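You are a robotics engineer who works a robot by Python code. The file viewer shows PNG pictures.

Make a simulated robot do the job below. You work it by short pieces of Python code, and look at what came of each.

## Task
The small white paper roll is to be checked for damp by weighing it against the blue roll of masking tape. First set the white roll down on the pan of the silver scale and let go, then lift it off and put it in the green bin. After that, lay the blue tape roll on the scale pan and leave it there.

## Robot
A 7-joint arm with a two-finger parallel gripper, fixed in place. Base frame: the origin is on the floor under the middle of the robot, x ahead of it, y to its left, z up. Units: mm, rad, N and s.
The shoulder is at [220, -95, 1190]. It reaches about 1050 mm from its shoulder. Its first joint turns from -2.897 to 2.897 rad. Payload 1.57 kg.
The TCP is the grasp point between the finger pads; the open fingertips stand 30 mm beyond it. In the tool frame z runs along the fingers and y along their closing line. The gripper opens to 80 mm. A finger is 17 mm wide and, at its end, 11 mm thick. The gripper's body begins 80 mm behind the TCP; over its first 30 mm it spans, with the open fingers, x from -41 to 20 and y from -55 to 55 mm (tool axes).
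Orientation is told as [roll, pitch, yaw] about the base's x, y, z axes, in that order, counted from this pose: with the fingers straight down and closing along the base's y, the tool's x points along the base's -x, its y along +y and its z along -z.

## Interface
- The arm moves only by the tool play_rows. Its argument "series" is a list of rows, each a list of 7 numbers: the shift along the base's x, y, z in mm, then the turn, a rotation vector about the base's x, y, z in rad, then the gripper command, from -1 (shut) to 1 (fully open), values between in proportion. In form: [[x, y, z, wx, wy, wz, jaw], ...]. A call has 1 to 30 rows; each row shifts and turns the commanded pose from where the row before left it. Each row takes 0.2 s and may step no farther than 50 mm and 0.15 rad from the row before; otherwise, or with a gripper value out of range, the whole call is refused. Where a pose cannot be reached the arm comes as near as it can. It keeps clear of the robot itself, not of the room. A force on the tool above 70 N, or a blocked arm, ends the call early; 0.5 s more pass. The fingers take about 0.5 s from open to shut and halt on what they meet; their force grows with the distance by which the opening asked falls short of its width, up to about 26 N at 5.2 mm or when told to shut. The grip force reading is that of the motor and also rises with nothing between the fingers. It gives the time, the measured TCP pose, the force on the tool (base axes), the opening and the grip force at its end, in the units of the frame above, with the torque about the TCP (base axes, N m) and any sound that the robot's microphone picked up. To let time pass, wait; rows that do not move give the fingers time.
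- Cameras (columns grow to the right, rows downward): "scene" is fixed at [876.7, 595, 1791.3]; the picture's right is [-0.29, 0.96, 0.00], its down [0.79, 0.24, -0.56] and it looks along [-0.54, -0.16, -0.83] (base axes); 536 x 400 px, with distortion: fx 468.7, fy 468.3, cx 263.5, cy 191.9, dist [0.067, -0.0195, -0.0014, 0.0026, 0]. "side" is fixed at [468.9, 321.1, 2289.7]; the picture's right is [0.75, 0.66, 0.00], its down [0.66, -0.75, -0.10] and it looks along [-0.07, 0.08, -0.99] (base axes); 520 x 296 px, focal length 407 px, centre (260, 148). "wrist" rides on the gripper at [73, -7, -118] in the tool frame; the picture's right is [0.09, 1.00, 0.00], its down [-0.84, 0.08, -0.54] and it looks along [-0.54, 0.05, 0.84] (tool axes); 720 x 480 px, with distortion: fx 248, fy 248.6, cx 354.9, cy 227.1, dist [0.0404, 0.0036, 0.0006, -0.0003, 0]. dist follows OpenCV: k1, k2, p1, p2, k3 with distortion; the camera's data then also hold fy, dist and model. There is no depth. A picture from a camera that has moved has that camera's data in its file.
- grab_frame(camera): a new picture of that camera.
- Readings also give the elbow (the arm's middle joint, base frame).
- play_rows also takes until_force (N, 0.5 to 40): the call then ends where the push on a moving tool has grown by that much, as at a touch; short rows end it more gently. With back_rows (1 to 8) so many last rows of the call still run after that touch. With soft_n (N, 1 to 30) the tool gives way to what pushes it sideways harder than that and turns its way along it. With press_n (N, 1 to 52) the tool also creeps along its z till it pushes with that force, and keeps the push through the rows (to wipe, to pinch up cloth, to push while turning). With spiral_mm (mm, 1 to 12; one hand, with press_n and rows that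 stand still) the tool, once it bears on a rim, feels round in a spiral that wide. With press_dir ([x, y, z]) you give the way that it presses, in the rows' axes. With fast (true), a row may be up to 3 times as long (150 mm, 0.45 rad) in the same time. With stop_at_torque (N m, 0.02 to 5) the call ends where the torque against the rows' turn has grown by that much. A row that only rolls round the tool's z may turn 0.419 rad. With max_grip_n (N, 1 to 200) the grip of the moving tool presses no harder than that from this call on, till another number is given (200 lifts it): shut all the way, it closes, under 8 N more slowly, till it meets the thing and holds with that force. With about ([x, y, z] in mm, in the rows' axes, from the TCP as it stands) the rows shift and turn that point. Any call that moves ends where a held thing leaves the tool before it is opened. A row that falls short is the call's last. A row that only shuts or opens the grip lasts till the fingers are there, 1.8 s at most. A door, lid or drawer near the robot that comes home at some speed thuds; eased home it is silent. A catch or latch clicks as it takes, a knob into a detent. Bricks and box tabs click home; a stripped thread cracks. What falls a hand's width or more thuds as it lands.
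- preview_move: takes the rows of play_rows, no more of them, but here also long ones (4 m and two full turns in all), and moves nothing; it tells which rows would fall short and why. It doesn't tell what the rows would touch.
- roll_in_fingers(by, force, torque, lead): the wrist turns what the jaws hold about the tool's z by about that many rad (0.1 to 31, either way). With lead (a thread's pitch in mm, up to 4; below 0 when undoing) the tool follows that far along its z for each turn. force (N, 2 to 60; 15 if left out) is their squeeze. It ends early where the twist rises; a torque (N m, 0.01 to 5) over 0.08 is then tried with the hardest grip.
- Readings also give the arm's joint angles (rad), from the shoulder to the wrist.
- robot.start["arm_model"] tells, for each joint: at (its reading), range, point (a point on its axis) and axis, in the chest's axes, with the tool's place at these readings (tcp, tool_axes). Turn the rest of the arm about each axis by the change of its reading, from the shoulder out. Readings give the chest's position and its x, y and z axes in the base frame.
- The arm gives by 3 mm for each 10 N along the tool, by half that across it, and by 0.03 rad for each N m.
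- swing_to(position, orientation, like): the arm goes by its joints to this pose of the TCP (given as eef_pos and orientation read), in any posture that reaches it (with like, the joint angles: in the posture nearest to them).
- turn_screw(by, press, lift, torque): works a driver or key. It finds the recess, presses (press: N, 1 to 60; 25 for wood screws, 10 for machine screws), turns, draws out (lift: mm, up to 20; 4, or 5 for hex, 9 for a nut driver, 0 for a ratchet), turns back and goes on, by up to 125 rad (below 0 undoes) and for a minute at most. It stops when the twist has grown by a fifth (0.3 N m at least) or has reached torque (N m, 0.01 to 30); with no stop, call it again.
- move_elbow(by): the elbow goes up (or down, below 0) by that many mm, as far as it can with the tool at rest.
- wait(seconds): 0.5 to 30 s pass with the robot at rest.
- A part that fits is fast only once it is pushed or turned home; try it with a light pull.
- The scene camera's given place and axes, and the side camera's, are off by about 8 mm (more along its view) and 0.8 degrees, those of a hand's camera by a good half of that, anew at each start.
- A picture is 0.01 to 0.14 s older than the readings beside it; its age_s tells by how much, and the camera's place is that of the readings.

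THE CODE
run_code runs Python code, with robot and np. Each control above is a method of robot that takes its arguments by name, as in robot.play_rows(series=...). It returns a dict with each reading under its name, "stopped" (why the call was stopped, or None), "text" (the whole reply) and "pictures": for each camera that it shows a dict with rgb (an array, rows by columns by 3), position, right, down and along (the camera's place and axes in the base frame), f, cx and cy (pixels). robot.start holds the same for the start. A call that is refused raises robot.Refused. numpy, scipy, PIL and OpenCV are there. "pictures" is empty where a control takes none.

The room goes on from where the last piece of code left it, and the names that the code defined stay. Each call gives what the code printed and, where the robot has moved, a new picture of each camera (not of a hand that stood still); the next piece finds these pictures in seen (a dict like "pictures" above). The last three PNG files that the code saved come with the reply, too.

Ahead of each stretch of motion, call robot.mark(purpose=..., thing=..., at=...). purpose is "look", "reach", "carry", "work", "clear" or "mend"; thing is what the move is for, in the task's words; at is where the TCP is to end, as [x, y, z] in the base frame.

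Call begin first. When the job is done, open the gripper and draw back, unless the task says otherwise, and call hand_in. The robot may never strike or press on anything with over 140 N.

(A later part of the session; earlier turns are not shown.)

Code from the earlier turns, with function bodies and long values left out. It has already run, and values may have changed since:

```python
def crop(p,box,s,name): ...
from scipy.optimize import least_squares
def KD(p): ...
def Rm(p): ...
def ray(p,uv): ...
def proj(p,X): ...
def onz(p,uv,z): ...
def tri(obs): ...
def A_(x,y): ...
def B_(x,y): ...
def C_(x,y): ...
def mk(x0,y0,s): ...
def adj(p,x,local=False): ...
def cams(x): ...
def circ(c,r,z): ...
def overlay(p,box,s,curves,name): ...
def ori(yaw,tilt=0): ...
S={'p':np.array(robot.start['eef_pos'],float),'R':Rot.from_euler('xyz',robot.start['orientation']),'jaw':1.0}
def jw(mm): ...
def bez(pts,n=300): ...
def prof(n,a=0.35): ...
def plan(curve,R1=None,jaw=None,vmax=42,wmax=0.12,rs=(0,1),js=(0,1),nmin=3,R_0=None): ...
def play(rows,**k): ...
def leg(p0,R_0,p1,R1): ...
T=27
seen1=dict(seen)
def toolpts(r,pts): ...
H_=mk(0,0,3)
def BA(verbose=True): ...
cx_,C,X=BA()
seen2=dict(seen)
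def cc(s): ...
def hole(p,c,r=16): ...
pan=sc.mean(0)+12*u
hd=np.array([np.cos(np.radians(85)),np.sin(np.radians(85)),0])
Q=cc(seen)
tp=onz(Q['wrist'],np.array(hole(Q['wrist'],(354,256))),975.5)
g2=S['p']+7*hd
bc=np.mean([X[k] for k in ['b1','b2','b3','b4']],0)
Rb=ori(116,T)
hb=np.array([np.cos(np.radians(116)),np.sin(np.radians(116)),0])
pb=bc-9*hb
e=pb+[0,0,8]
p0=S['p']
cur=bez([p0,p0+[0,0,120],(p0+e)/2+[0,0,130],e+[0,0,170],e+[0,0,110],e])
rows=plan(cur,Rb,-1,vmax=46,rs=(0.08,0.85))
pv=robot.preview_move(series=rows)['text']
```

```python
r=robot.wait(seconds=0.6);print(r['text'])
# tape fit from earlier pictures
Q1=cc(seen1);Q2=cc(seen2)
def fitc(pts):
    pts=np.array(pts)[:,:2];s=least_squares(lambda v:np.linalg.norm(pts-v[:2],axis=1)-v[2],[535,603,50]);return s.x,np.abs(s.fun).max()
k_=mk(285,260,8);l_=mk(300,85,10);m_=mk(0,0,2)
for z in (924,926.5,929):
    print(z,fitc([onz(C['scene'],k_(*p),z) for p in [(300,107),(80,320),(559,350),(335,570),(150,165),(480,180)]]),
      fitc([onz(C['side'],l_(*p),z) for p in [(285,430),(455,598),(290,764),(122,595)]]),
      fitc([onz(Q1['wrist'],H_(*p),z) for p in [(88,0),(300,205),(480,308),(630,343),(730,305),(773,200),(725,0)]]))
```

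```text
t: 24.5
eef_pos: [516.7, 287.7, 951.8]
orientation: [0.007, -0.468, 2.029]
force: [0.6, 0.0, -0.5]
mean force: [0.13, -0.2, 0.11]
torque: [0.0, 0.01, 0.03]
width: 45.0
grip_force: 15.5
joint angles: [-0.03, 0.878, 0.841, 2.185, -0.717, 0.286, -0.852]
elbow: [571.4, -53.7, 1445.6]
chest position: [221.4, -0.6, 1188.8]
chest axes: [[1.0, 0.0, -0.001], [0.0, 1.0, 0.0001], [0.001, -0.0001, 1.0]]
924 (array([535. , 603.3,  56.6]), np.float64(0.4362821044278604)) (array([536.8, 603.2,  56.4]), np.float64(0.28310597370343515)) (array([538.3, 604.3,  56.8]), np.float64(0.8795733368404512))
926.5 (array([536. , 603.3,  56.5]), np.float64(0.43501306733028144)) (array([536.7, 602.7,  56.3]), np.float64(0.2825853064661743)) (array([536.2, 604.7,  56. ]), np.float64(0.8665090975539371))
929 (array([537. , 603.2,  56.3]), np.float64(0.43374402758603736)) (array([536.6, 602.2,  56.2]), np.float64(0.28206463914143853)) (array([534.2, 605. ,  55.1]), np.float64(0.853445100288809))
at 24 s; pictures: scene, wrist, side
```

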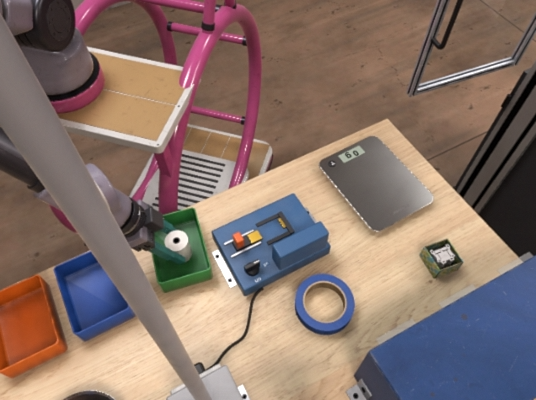

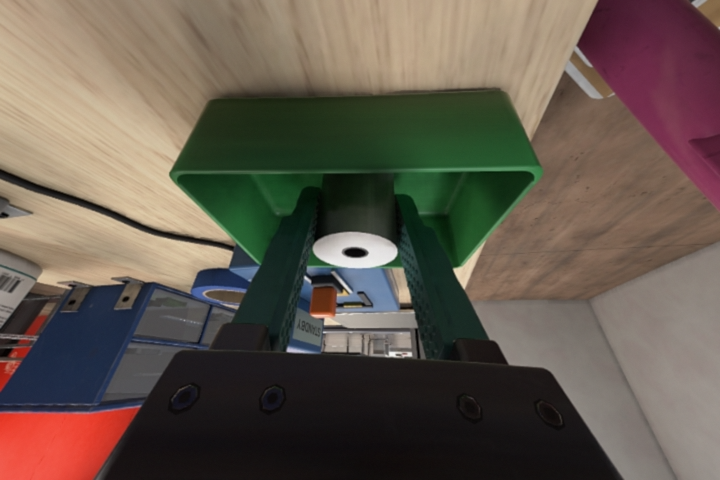

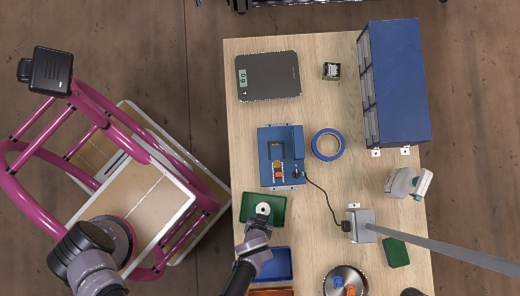

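```python
tc=np.array([536.3,603.5,926.5]);Rt=ori(80,0);rad=np.array([np.cos(np.radians(-10)),np.sin(np.radians(-10)),0])
gt=tc+47.4*rad;gt[2]=936
p0=S['p'];e=gt+[0,0,55]
S['jaw']=jw(66)
cur=bez([p0,p0+[3,-6,100],p0+[5,-10,150],(p0+e)/2+[10,0,100],e+[0,0,110],e])
rows=plan(cur,Rt,jw(52),vmax=45,rs=(0.15,0.9),js=(0.45,0.7))
pts=p0+np.cumsum(np.array(rows)[:,:3],0);print(pts)
pv=robot.preview_move(series=rows+[[0,0,-55,0,0,0,0]])['text'];print(pv)
if 'every row' in pv:
    robot.mark(purpose='clear',thing='white paper roll',at=p0.round(1).tolist())
    play([[0,0,0,0,0,0,jw(66)]])
    robot.mark(purpose='reach',thing='blue roll of masking tape',at=gt.round(1).tolist())
    r9=play(rows)
```

```text
[[ 515.5  287.6  957.5]
 [ 516.1  286.8  974.8]
 [ 517.4  287.  1001.8]
 [ 521.   295.6 1034.7]
 [ 528.4  322.8 1060.3]
 [ 537.1  359.7 1072.1]
 [ 545.6  398.4 1076.6]
 [ 553.7  437.4 1077.1]
 [ 561.5  476.4 1074.4]
 [ 568.9  515.  1067.9]
 [ 575.5  551.1 1056. ]
 [ 580.3  578.8 1036.7]
 [ 582.5  592.1 1013.7]
 [ 583.   595.1  996.8]
 [ 583.   595.3  991. ]]
every row is in reach
1 rows; cmd [515.3 288.  951.5] [np.float64(0.007), np.float64(-0.468), np.float64(2.029)] stopped None
t: 25.4
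eef_pos: [516.3, 287.7, 951.8]
orientation: [0.002, -0.468, 2.031]
force: [0.0, 0.3, -0.3]
mean force: [0.08, 0.02, -0.42]
torque: [0.01, 0.03, 0.02]
width: 65.8
grip_force: 0.1
joint angles: [-0.033, 0.874, 0.838, 2.189, -0.717, 0.278, -0.848]
elbow: [571.0, -51.1, 1447.8]
joints allow a turn about the tool's z of: [5.76, -2.618]

15 rows; cmd [583.  595.3 991. ] [np.float64(0.0), np.float64(0.0), np.float64(1.396)] stopped None
t: 29.4
eef_pos: [584.3, 594.8, 991.8]
orientation: [-0.001, -0.001, 1.396]
force: [0.0, -0.2, -0.3]
torque: [0.01, 0.0, -0.01]
width: 53.8
grip_force: 0.1
joint angles: [-0.901, 1.171, 0.487, 0.86, -0.888, 1.414, -0.504]
elbow: [461.6, 241.7, 1327.7]
joints allow a turn about the tool's z of: [4.189, -2.443]
at 29 s; pictures: scene, wrist, side
```

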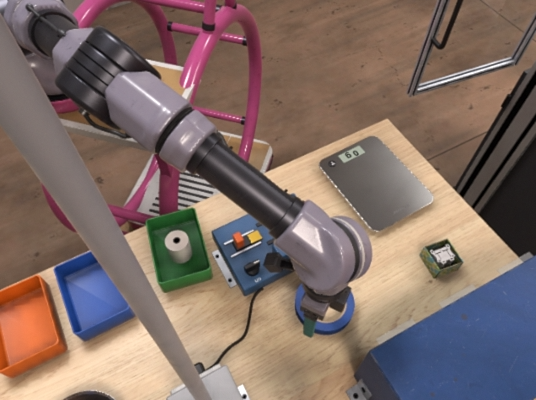

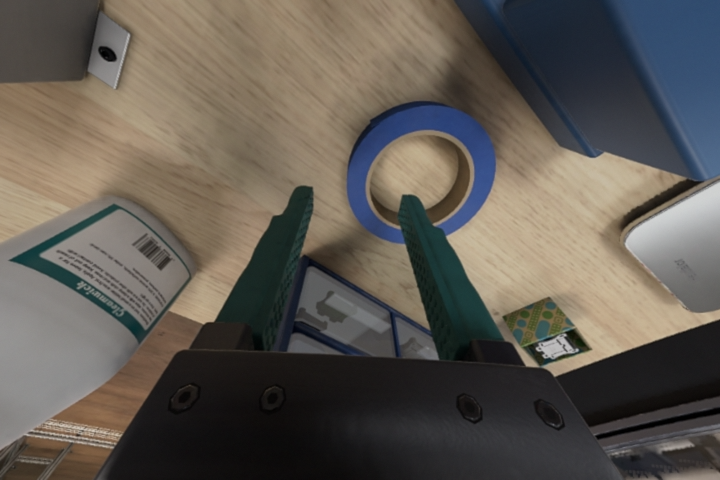

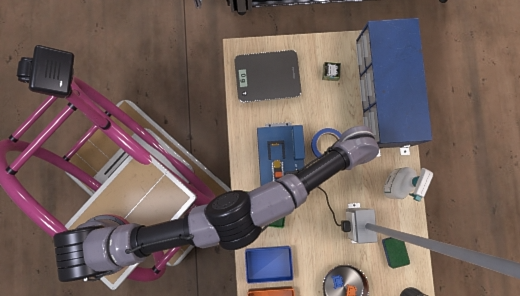

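```python
seen9=dict(seen);Q=cc(seen)
cv=[circ(tc,56.3,926.5),circ(tc,56.3,902.5),circ(tc,38.5,926.5),circ(tc,38.5,902.5)]
for s in (-1,1):
    f=toolpts(r9,[[-8.5,s*27,0],[8.5,s*27,0],[8.5,s*38,0],[-8.5,s*38,0],[-8.5,s*27,0]]);f[:,2]=926.5;cv.append(f)
overlay(Q['wrist'],(270,80,520,270),5,cv,'a.png')
```

```text
at 29 s; pictures: a.png
```

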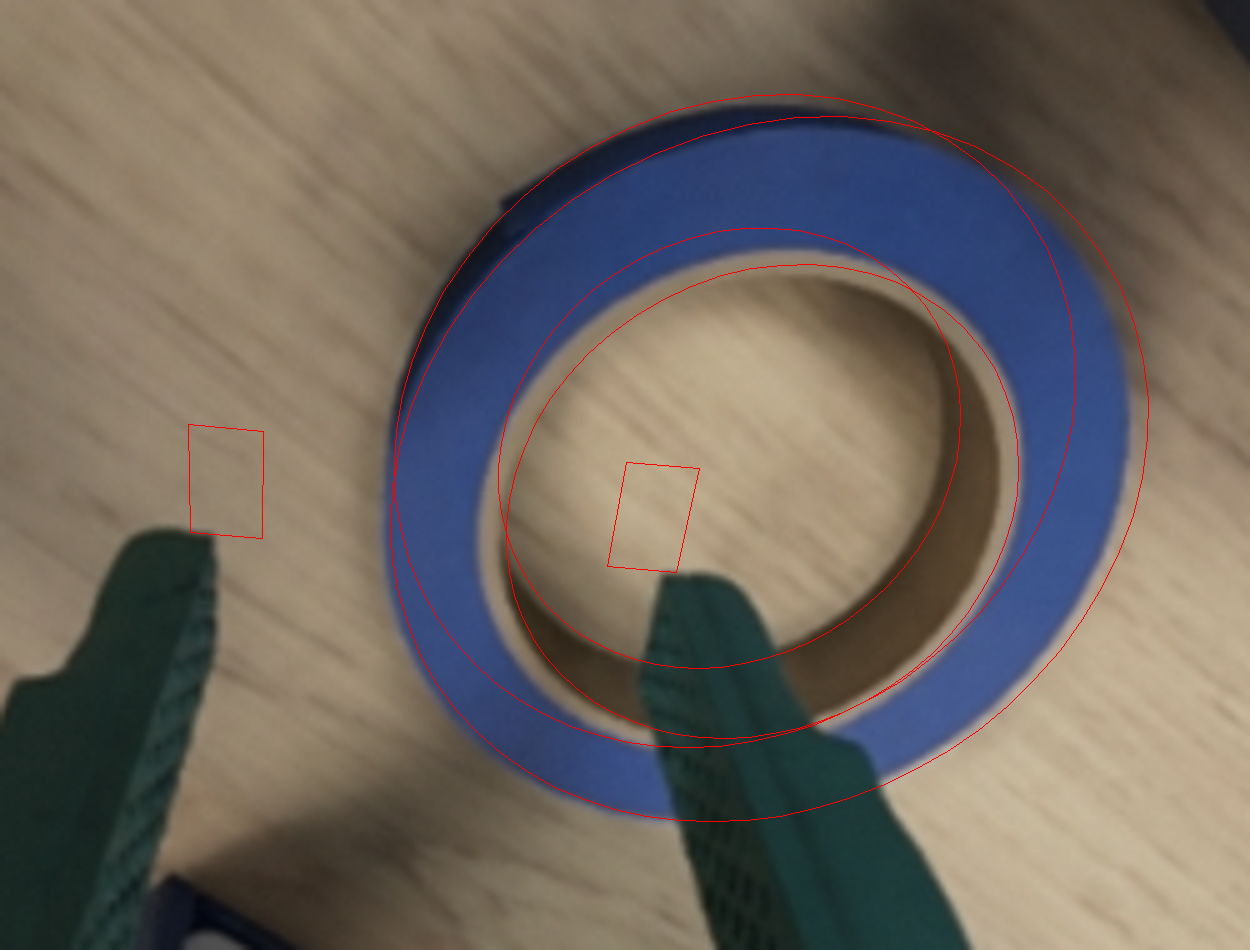

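```python
gt=S['p']+[0.8,0,0];gt[2]=933.5
robot.mark(purpose='reach',thing='blue roll of masking tape',at=gt.round(1).tolist())
rows=plan(bez([S['p'],gt]),Rt,jw(44),vmax=19)+[[0,0,0,0,0,0,-1]]
pv=robot.preview_move(series=rows)['text'];print(pv)
if 'every row' in pv: r10=play(rows,max_grip_n=200)
```

```text
every row is in reach
6 rows; cmd [583.8 595.3 933.5] [np.float64(0.0), np.float64(0.0), np.float64(1.396)] stopped None
t: 31.9
eef_pos: [584.6, 596.0, 931.8]
orientation: [-0.007, 0.001, 1.394]
force: [0.3, 0.3, -0.8]
torque: [-0.01, -0.02, 0.0]
width: 15.3
grip_force: 26.0
joint angles: [-0.909, 1.25, 0.473, 0.855, -0.88, 1.326, -0.463]
elbow: [464.6, 250.7, 1293.8]
joints allow a turn about the tool's z of: [4.189, -2.618]
at 32 s; pictures: scene, wrist, side
```

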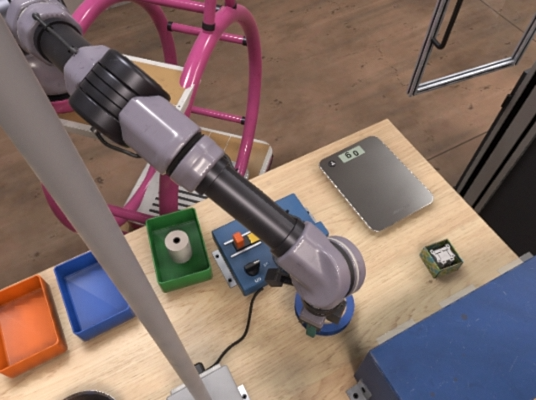

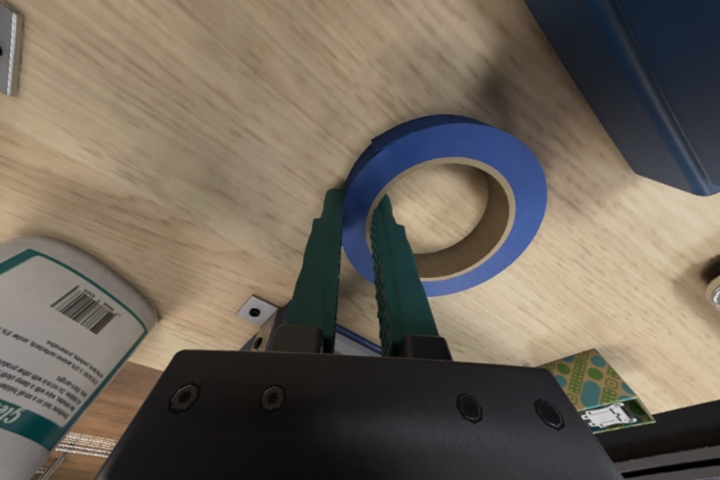

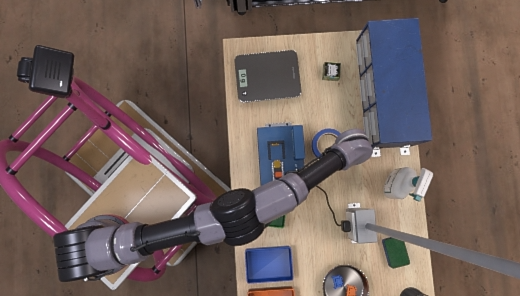

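```python
seen10=dict(seen)
pt=pan+47.4*rad;pt[2]=952
p0=S['p'];e=pt+[0,0,10]
cur=bez([p0,p0+[0,0,115],p0+[-35,25,185],e+[60,10,130],e+[0,0,75],e])
rows=plan(cur,Rt,-1,vmax=40)
pts=p0+np.cumsum(np.array(rows)[:,:3],0);ce=pts-47.4*rad
print(np.c_[ce[:,:2],ce[:,2]-32,np.linalg.norm(ce[:,:2]-[428,580],axis=1)-56])
pv=robot.preview_move(series=rows)['text'];print(pv)
if 'every row' in pv:
    robot.mark(purpose='carry',thing='blue roll of masking tape',at=pt.round(1).tolist())
    r11=play(rows)
```

```text
[[ 537.1  603.5  906.9   55.6]
 [ 536.5  603.8  922.4   55.1]
 [ 533.9  605.2  946.8   52.8]
 [ 525.4  608.7  976.9   45.5]
 [ 506.4  615.1 1006.8   29.9]
 [ 476.7  623.4 1028.6    9.2]
 [ 441.5  631.6 1040.4   -2.6]
 [ 404.4  639.1 1044.     7.6]
 [ 367.1  645.5 1041.3   33.4]
 [ 330.4  650.7 1032.9   64.6]
 [ 295.5  654.5 1018.4   96. ]
 [ 266.   656.6  997.8  123.2]
 [ 246.5  657.   973.3  141.1]
 [ 238.1  656.7  950.5  148.8]
 [ 236.2  656.5  935.2  150.5]
 [ 236.   656.4  930.   150.6]]
every row is in reach
16 rows; cmd [282.7 648.2 962. ] [np.float64(0.0), np.float64(0.0), np.float64(1.396)] stopped None
t: 35.4
eef_pos: [283.8, 649.9, 961.4]
orientation: [-0.007, -0.001, 1.393]
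force: [-0.3, -0.5, -0.7]
torque: [-0.03, -0.04, -0.02]
width: 15.3
grip_force: 25.8
joint angles: [-1.251, 1.124, 0.508, 1.079, -0.881, 1.25, 0.03]
elbow: [330.0, 303.1, 1347.1]
joints allow a turn about the tool's z of: [4.189, -3.142]
at 35 s; pictures: scene, wrist, side
```

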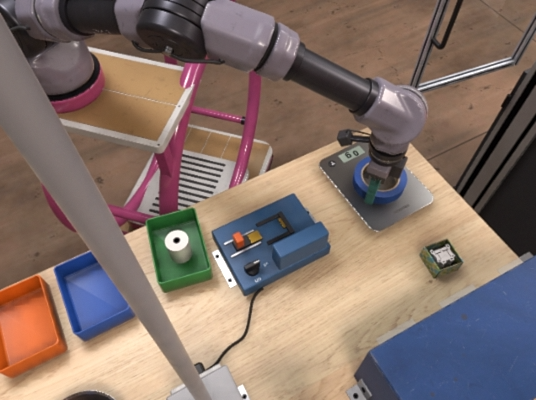

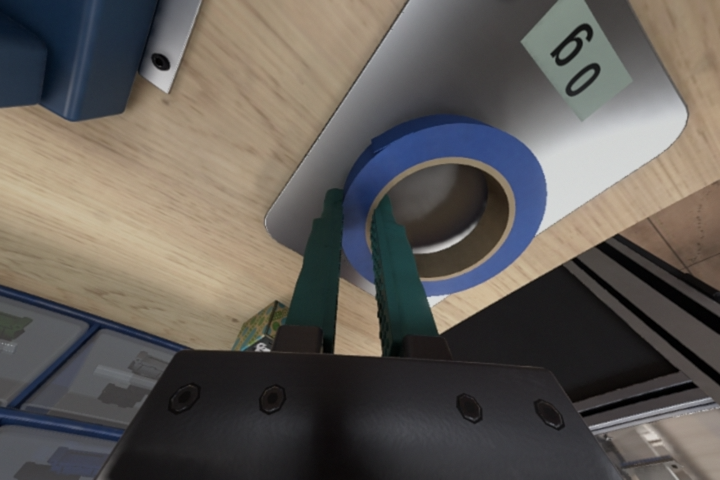

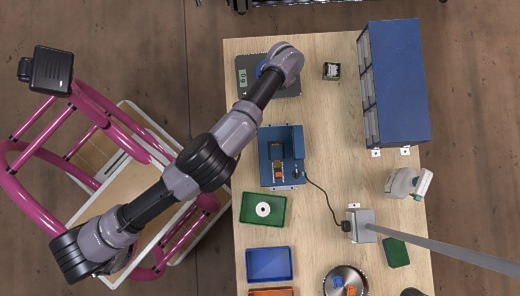

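```python
r12=play([[0,0,-d,0,0,0,-1] for d in (4,3.5,2.5,1.5,1.2,1.2,1.2,1.2,1.2)],until_force=2.0)
```

```text
9 rows; cmd [282.8 647.  951. ] [np.float64(-0.006), np.float64(0.001), np.float64(1.395)] stopped stopped in row 6: the force on the tool changed by as much as was asked; the commanded pose now lies on the row's line, as far along as the tool got
t: 37.2
eef_pos: [282.8, 647.0, 951.0]
orientation: [-0.006, 0.001, 1.395]
force: [1.1, -0.1, -0.3]
torque: [-0.06, -0.01, 0.01]
width: 15.3
grip_force: 25.8
joint angles: [-1.251, 1.136, 0.504, 1.084, -0.88, 1.229, 0.04]
elbow: [330.9, 300.6, 1340.9]
joints allow a turn about the tool's z of: [4.014, -3.142]
at 37 s; pictures: scene, wrist, side
```

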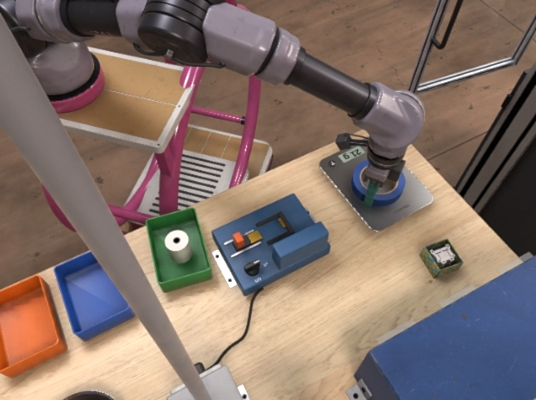

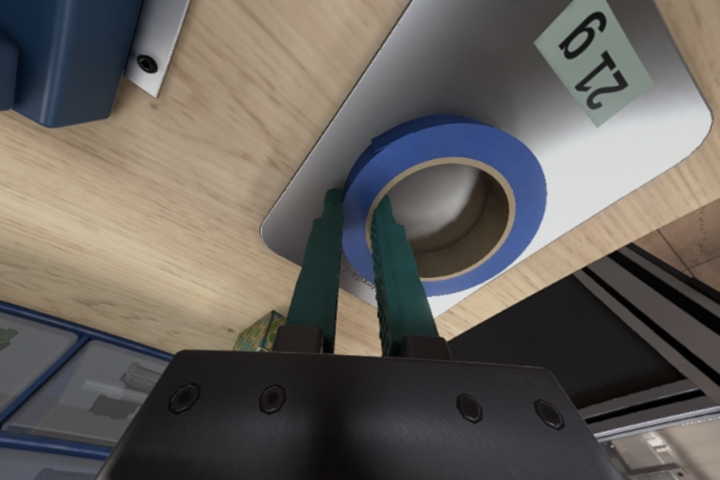

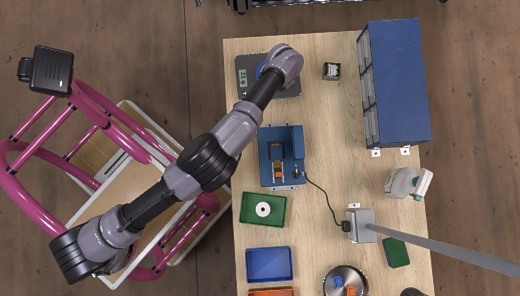

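```python
p0=S['p'];e=np.array([255,585,1130.])
robot.mark(purpose='clear',thing='blue roll of masking tape',at=e.tolist())
S['jaw']=jw(44)
rows=[[0,0,0,0,0,0,jw(44)]]+plan(bez([p0,p0+[0,0,80],p0+[0,0,125],e]),None,1.0,vmax=40,js=(0.35,0.85))
r13=play(rows)
```

```text
8 rows; cmd [ 255.  585. 1130.] [np.float64(-0.006), np.float64(0.001), np.float64(1.395)] stopped None
t: 39.7
eef_pos: [253.8, 585.7, 1130.0]
orientation: [-0.006, -0.003, 1.394]
force: [0.4, -0.5, 0.1]
torque: [0.03, 0.03, -0.02]
width: 79.9
grip_force: 0.1
joint angles: [-1.21, 0.778, 0.548, 1.314, -0.805, 1.368, 0.012]
elbow: [316.9, 223.5, 1475.5]
joints allow a turn about the tool's z of: [4.887, -3.142]
at 40 s; pictures: scene, wrist, side
```

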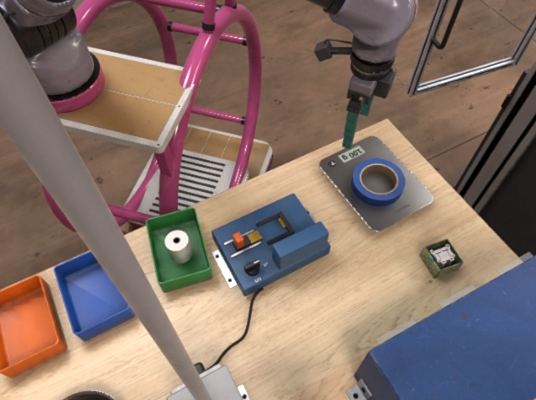

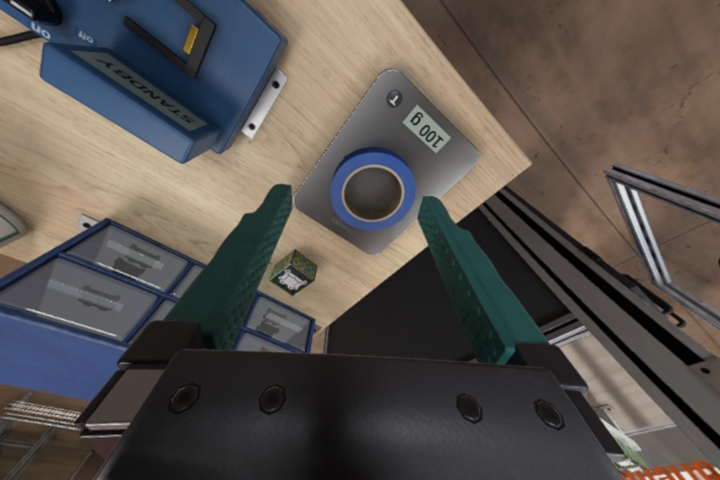

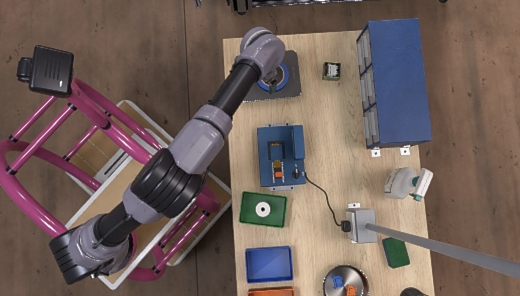

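Request:
hand_in()

```text
Handed in.
```

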